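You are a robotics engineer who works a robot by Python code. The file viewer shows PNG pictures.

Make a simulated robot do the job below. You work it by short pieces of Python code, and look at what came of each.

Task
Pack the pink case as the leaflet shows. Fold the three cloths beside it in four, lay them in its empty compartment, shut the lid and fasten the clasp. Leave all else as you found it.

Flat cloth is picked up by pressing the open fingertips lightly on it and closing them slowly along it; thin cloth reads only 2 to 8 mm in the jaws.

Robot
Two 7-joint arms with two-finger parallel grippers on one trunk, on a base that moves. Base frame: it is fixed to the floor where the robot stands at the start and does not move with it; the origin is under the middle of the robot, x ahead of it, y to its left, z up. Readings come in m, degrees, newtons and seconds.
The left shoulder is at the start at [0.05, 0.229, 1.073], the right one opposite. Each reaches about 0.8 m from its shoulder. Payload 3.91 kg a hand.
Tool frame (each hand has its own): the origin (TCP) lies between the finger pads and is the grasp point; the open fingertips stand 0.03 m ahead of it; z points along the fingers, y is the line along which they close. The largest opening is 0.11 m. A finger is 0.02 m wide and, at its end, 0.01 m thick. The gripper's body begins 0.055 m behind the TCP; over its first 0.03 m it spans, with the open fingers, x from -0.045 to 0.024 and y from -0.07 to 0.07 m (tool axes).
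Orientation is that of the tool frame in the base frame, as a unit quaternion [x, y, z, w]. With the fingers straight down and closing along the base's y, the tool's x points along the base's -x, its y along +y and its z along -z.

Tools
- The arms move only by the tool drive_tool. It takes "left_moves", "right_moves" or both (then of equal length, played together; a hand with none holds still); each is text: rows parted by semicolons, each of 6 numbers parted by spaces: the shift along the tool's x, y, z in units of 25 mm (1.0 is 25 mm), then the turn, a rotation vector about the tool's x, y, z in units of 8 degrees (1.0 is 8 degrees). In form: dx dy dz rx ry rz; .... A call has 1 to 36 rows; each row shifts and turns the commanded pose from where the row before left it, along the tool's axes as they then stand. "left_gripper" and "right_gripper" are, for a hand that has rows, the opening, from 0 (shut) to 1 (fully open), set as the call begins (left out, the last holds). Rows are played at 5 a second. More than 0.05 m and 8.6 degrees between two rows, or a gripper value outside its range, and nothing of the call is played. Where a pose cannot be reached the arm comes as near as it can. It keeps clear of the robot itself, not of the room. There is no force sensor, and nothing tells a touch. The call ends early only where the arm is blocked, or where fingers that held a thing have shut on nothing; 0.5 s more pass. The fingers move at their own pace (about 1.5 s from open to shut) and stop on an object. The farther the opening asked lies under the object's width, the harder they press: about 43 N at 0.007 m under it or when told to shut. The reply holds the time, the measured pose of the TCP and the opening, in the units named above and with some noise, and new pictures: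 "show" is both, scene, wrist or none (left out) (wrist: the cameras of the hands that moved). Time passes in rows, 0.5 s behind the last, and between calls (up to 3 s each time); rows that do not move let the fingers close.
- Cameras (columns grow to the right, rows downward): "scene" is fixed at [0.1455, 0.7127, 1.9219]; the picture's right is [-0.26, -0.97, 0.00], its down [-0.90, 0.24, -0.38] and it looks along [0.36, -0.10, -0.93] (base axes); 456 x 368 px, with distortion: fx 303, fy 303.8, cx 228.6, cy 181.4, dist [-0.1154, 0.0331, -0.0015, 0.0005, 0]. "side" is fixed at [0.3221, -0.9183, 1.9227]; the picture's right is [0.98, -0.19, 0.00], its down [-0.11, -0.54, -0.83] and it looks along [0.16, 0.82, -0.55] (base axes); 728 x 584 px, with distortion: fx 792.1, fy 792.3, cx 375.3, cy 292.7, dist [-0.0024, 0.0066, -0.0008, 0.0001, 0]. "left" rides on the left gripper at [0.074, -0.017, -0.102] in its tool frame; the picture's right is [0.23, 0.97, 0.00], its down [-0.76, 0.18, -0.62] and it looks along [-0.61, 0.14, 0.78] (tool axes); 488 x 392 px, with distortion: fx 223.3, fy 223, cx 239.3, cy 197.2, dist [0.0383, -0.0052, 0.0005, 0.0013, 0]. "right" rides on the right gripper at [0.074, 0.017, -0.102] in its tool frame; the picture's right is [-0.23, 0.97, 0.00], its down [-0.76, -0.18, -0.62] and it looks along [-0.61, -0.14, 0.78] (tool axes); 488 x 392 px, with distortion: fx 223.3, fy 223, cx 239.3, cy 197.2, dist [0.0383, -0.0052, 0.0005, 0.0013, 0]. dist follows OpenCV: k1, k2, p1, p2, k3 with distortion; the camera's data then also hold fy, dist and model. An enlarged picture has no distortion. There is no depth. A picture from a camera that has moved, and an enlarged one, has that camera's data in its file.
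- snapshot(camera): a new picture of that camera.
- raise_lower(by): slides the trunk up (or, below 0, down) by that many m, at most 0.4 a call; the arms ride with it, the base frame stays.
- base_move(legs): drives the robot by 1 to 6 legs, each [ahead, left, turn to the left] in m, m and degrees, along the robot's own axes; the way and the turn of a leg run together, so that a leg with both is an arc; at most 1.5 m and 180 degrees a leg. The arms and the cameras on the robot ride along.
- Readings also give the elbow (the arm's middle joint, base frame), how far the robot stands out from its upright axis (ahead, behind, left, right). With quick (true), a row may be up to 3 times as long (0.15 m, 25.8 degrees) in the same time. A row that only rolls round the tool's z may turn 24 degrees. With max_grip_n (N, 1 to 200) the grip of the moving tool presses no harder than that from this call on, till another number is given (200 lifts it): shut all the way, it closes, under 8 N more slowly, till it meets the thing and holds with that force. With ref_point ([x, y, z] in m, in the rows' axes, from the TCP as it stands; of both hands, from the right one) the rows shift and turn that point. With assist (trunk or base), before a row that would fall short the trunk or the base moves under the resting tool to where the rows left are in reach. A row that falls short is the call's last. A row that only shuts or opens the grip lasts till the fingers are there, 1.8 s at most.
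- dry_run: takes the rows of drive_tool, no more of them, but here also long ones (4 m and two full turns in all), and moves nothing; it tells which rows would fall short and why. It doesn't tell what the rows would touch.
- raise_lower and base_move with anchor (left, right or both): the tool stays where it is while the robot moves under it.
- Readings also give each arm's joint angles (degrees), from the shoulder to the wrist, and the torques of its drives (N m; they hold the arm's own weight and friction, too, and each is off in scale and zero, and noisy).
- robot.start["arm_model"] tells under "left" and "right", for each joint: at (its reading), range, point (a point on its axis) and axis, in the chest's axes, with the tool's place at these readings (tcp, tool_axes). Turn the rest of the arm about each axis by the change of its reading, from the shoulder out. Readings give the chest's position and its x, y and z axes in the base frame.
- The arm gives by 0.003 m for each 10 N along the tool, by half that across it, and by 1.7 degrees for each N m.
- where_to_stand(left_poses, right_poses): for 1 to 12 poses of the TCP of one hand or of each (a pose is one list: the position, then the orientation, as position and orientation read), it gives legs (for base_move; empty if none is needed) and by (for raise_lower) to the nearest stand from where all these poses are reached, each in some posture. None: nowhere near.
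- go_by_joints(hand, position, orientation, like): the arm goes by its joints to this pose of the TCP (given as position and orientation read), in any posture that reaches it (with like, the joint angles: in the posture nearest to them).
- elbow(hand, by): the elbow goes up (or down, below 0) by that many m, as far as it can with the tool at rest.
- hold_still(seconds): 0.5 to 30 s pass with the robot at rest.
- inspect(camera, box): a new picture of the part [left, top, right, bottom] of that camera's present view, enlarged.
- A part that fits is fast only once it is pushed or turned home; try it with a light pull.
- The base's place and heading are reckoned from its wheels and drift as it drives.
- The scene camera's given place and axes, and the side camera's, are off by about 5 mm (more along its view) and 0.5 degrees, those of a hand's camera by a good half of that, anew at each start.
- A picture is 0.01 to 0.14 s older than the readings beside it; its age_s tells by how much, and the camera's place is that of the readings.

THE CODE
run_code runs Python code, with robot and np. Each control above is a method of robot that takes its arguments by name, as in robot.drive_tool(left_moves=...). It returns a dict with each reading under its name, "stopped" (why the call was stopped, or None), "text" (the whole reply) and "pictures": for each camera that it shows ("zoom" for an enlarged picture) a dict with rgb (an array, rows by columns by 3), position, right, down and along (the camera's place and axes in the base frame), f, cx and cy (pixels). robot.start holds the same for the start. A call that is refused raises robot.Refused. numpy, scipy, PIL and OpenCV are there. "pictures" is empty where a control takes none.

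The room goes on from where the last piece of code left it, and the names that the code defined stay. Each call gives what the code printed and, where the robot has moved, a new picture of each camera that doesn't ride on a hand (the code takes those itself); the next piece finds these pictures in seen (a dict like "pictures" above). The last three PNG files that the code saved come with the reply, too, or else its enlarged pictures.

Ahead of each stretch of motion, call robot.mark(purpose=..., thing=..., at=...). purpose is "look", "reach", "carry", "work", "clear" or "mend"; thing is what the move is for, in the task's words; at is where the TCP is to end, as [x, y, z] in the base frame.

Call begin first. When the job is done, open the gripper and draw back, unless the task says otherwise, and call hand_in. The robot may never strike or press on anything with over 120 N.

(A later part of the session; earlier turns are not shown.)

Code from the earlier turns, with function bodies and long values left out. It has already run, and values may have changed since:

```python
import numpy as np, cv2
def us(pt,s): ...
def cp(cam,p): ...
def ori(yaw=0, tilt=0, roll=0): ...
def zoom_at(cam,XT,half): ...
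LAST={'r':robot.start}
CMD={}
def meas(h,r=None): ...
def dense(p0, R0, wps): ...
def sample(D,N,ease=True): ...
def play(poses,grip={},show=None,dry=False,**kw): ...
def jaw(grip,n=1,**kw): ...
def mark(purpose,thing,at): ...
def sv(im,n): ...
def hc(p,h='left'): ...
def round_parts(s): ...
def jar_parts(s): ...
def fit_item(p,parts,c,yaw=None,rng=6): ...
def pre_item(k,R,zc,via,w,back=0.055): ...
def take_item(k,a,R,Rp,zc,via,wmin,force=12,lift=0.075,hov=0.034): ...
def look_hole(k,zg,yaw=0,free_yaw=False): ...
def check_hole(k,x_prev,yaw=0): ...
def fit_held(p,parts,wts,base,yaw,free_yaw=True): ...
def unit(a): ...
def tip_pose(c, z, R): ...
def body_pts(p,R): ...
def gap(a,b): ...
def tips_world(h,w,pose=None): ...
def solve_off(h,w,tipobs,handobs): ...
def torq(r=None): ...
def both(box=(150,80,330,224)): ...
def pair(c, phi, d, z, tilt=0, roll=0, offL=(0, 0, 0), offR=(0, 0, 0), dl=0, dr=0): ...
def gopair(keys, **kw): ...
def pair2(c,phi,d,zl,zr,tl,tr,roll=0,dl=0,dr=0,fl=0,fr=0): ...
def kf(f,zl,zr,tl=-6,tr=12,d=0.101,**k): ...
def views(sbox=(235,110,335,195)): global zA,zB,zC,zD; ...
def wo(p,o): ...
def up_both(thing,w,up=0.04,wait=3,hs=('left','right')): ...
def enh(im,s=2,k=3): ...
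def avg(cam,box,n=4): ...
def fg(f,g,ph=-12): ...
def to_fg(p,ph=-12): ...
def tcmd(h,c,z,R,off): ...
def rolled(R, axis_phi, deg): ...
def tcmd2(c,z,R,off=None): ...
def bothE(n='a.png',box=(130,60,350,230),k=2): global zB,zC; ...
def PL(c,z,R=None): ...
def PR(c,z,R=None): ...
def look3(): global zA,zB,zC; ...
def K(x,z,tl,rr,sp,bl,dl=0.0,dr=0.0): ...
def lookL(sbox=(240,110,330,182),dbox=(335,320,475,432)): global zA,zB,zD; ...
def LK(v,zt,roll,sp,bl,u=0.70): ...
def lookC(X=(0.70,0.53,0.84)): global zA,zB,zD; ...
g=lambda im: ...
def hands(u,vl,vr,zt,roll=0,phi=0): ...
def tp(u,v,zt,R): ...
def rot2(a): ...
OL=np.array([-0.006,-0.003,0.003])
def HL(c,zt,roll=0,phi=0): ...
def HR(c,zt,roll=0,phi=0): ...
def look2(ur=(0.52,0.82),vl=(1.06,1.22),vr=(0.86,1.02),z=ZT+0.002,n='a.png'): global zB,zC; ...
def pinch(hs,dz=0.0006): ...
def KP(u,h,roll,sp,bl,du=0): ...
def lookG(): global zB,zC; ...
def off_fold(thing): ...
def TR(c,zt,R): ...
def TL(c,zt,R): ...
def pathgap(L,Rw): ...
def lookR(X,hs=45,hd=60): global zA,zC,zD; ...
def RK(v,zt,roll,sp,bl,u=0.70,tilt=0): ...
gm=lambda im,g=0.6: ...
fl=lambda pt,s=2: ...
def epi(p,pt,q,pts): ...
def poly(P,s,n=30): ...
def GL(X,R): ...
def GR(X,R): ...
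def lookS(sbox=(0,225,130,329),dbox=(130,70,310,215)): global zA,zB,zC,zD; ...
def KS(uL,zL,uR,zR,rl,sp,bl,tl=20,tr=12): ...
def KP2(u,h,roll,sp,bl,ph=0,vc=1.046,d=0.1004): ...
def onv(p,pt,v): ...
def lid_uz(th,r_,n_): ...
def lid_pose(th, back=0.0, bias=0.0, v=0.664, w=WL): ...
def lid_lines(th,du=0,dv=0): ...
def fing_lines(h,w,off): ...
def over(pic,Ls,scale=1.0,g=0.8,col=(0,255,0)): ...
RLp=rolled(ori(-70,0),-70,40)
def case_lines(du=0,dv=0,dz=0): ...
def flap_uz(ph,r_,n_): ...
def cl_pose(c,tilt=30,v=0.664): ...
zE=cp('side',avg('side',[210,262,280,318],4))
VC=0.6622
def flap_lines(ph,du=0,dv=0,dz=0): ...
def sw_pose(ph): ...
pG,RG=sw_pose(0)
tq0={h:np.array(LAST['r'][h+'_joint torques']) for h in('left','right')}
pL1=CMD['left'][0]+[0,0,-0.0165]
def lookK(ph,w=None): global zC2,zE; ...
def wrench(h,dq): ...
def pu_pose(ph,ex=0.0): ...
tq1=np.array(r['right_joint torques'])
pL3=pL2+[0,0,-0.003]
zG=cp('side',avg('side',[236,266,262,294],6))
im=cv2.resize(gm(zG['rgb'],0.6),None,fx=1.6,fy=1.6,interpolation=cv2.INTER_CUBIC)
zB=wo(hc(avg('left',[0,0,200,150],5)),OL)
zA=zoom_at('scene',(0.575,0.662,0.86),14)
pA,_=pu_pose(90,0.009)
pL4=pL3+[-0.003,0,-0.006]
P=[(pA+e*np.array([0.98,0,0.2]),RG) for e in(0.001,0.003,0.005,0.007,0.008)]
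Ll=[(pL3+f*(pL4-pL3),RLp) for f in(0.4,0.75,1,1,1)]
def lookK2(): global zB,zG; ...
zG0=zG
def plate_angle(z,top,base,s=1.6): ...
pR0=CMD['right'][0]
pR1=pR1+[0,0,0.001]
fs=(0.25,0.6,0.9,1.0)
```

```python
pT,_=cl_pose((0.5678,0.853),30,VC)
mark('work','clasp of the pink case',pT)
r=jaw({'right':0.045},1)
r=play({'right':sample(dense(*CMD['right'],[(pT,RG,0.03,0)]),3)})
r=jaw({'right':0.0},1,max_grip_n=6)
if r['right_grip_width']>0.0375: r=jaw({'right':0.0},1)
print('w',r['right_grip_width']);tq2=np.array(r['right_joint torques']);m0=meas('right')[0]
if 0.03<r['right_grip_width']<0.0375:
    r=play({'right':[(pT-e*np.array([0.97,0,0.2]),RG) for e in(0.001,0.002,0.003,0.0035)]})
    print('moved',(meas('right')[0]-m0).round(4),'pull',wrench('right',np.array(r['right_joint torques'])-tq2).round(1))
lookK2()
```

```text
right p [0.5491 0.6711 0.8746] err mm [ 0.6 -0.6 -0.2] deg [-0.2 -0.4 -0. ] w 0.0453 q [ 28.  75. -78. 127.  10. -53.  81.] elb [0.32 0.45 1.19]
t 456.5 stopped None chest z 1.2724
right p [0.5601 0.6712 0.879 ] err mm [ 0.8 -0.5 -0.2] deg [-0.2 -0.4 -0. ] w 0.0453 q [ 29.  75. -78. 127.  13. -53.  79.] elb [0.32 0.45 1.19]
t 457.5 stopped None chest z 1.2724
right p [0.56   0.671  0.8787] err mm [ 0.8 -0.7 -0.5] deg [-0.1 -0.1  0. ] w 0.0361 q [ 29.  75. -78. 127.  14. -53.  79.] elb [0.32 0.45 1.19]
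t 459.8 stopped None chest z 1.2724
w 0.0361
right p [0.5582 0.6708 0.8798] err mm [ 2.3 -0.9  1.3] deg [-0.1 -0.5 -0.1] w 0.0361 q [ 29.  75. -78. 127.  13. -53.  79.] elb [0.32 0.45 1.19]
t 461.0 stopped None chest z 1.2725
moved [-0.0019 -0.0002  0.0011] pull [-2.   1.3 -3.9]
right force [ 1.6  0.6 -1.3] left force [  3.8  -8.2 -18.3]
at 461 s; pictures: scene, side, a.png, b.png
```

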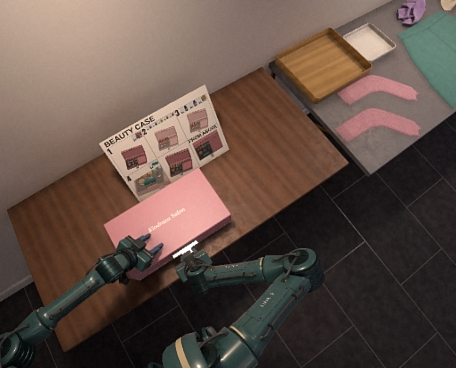

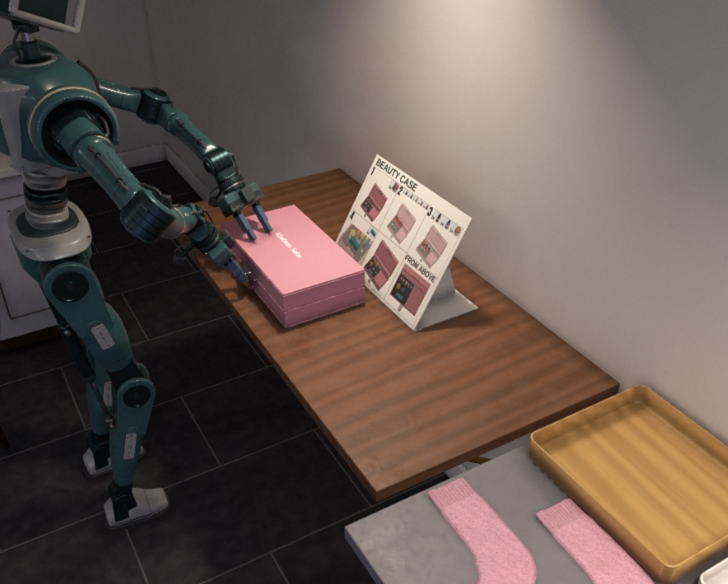

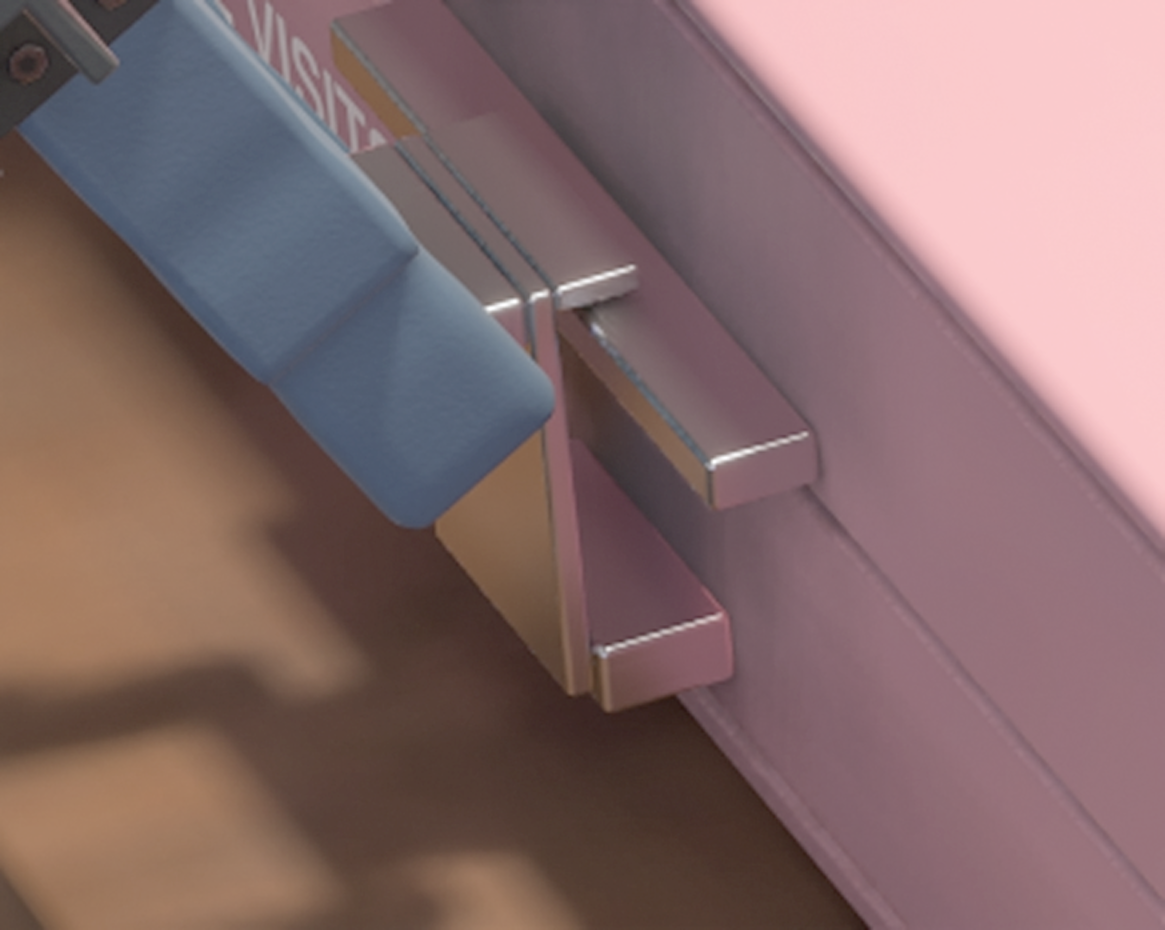

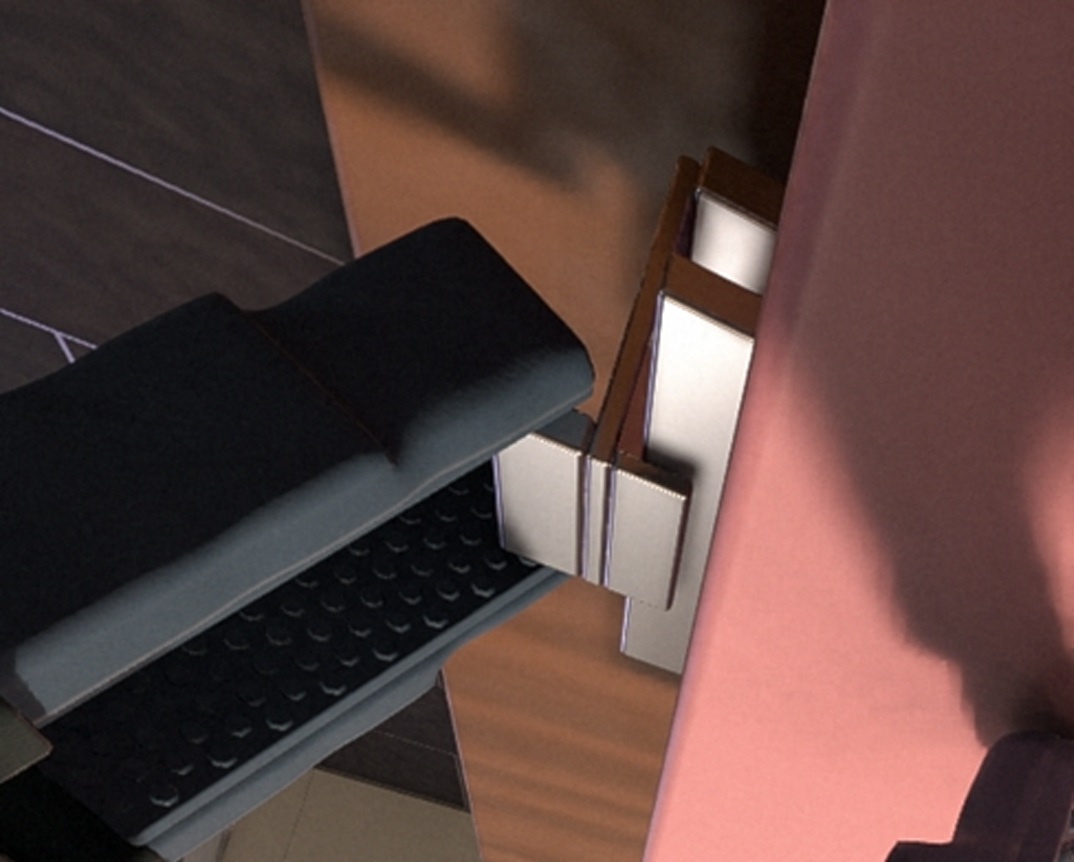

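```python
pRz=np.array([0.485,0.565,0.935]);RRz=ori(-10,25)
pLz=np.array([0.565,0.97,1.02]);RLz=rolled(ori(-60,0),-60,30)
pRa=CMD['right'][0].copy()
Wr=[(pRa+[-0.04,-0.004,0.008],RG,0.10,0.02),(pRz,RRz,0.2,0)]
Wl=[(pL1+[-0.004,0.012,0.045],RLp,0.10,0.025),(pLz,RLz,0.25,0)]
N=10
Rr=sample(dense(*CMD['right'],Wr),N);Ll=sample(dense(*CMD['left'],Wl),N+1)
Rr=[CMD['right']]+Rr
print([round(gap(a,b),3) for a,b in zip(Ll,Rr)]);print(np.round([l[0] for l in Ll],3))
d=play({'right':Rr,'left':Ll},dry=True)
if 'every row' in d['text']:
    mark('clear','clasp of the pink case',pRz)
    r=play({'right':Rr[:3],'left':Ll[:3]},grip={'right':0.11},max_grip_n=200)
    r=play({'right':Rr[3:],'left':Ll[3:]},grip={'left':0.11,'right':0.11})
    zG=cp('side',avg('side',[236,266,262,294],4));sv(cv2.resize(gm(zG['rgb'],0.6),None,fx=1.4,fy=1.4,interpolation=cv2.INTER_CUBIC),'a.png')
    zD=cp('side',avg('side',[150,130,500,360],2));sv(cv2.resize(gm(zD['rgb'],0.7),None,fx=1.5,fy=1.5,interpolation=cv2.INTER_CUBIC),'b.png')
    s0=robot.start['pictures']['scene']['rgb'];s1=avg('scene',[0,0,456,368],2)['rgb']
    sv(cv2.resize(np.hstack([gm(s0,0.8),gm(seen['scene']['rgb'] if s1.shape!=s0.shape else s1,0.8)]),None,fx=1.8,fy=1.8,interpolation=cv2.INTER_CUBIC),'c.png')
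```

```text
[np.float64(0.026), np.float64(0.038), np.float64(0.052), np.float64(0.065), np.float64(0.085), np.float64(0.107), np.float64(0.141), np.float64(0.181), np.float64(0.225), np.float64(0.27), np.float64(0.293)]
[[0.654 0.753 0.926]
 [0.652 0.756 0.939]
 [0.65  0.762 0.952]
 [0.647 0.771 0.962]
 [0.636 0.798 0.972]
 [0.623 0.829 0.981]
 [0.61  0.86  0.99 ]
 [0.597 0.892 0.998]
 [0.584 0.923 1.007]
 [0.571 0.954 1.016]
 [0.565 0.97  1.02 ]]
11 every row is in reach
right p [0.5399 0.6687 0.8818] err mm [ 1.  -1.3 -0.1] deg [ 0.2 -0.2 -0.1] w 0.1097 q [ 27.  78. -78. 130.  10. -53.  82.] elb [0.31 0.44 1.2 ]
left p [0.6514 0.762  0.9547] err mm [1.  0.3 2.8] deg [-0.2  0.1  0.1] w 0.0455 q [ 69.  -3. -97.  77.  58. -41.  19.] elb [0.55 1.17 1.16]
t 462.5 stopped None chest z 1.2725
right p [0.4856 0.5647 0.9344] err mm [ 0.6 -0.3 -0.6] deg [ 0.  -0.3  0.2] w 0.1097 q [ 28. 103. -80. 135.  20. -38.  84.] elb [0.25 0.44 1.32]
left p [0.5658 0.9705 1.0219] err mm [0.8 0.5 1.9] deg [-0.1 -0.1  0. ] w 0.1099 q [ 77.  33. -96. 128.  54. -63.  41.] elb [0.53 1.35 1.21]
t 464.6 stopped None chest z 1.2727
at 465 s; pictures: scene, side, a.png, b.png, c.png
```

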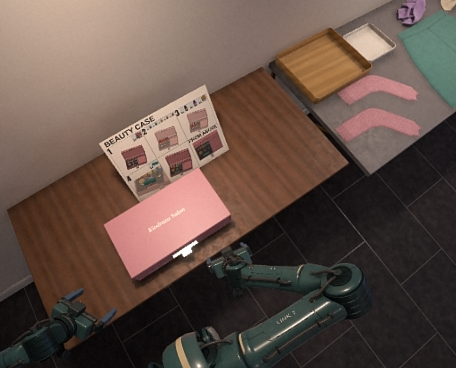

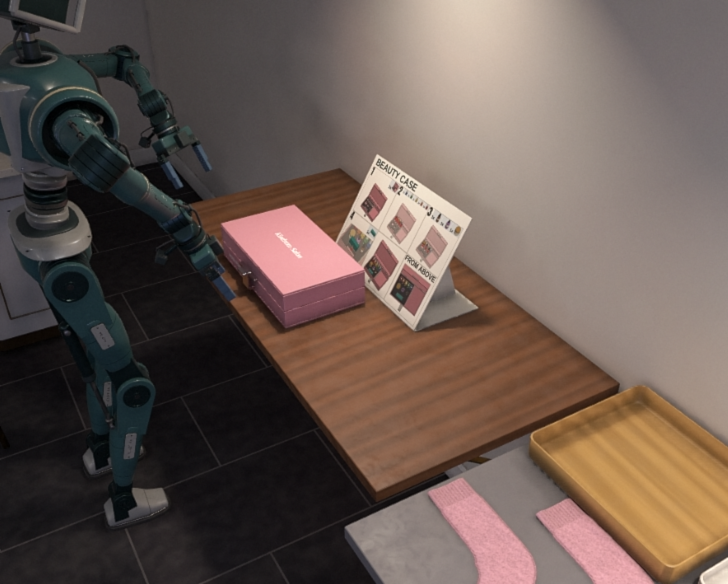

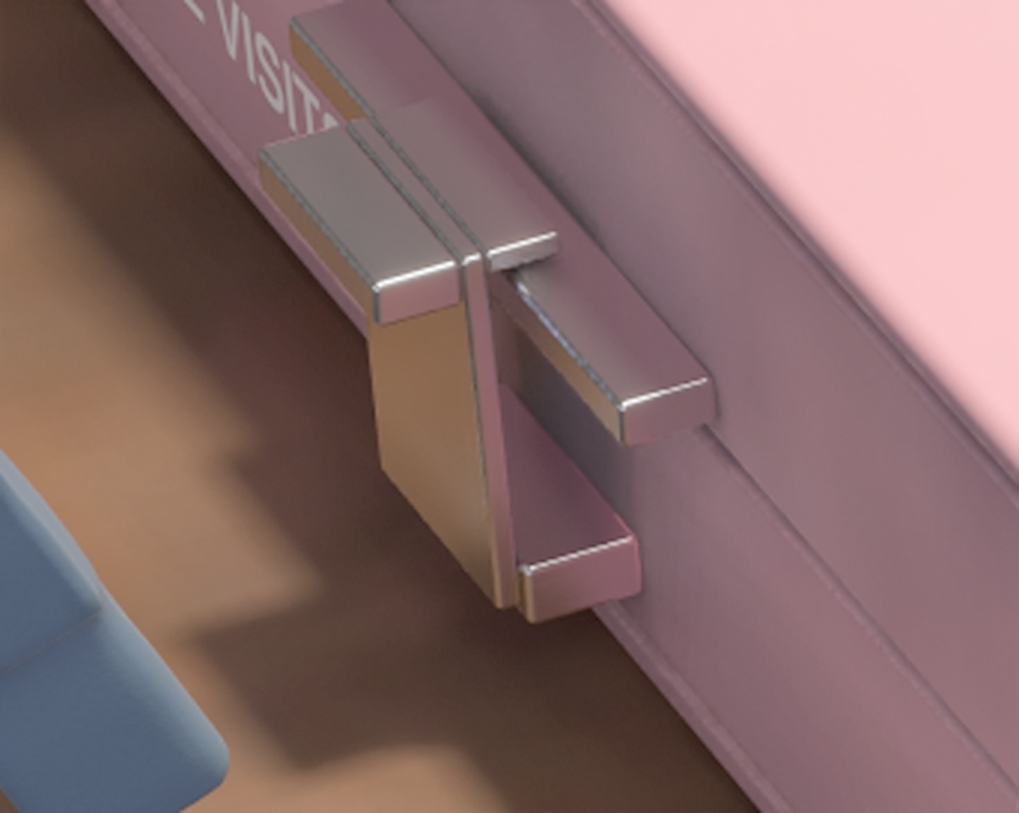

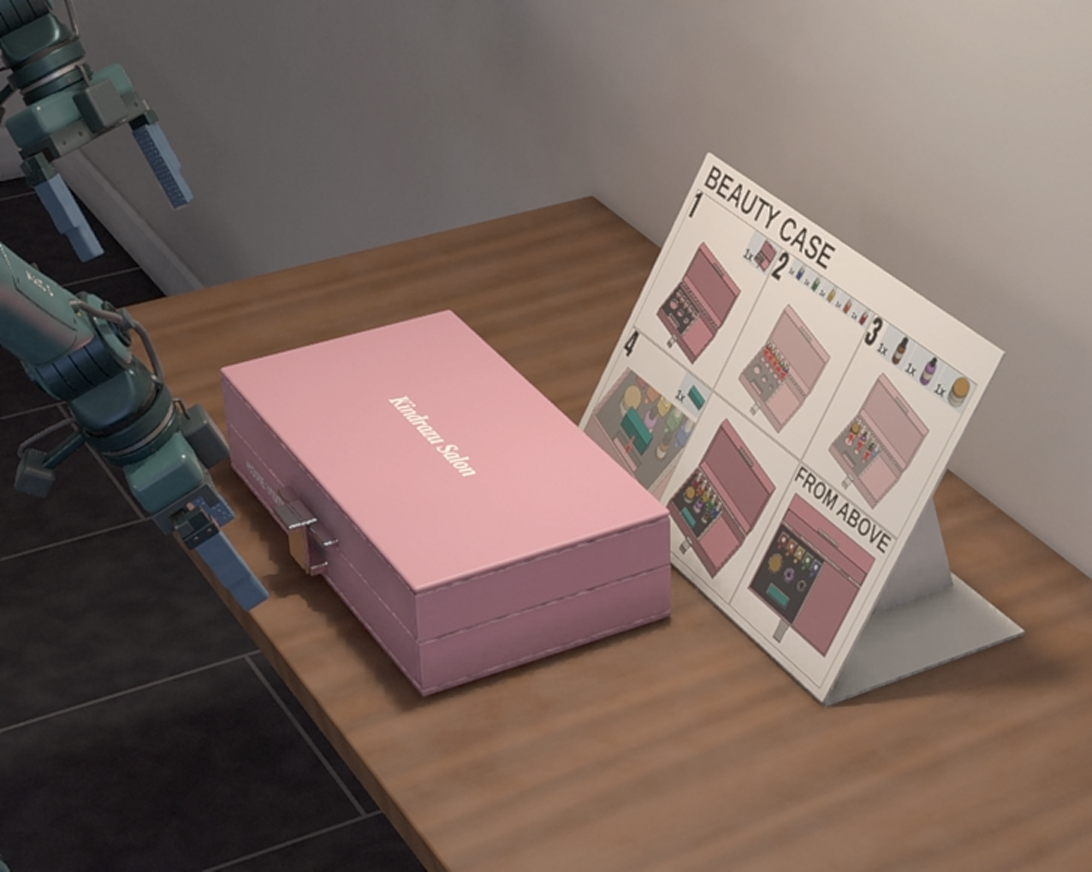

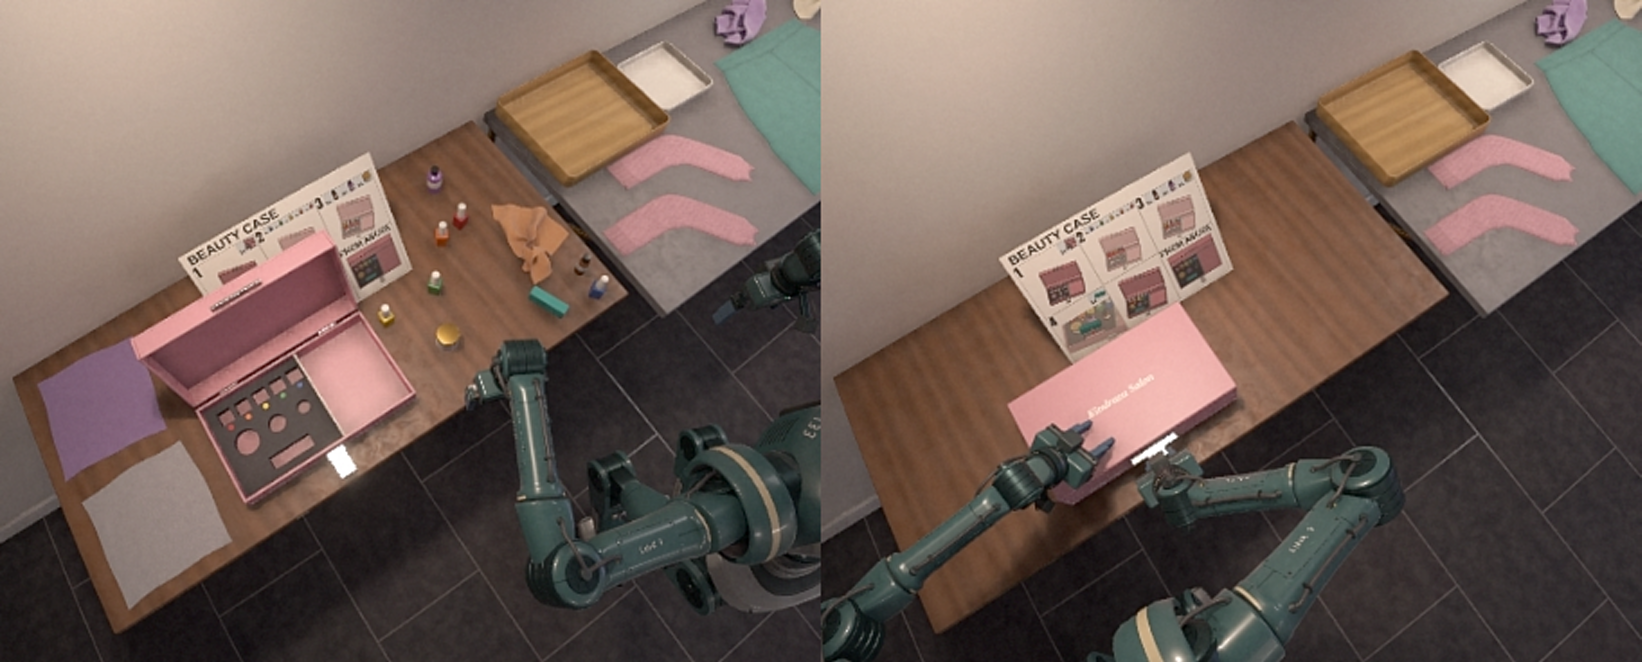

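Request:
hand_in()

```text
Handed in.
```

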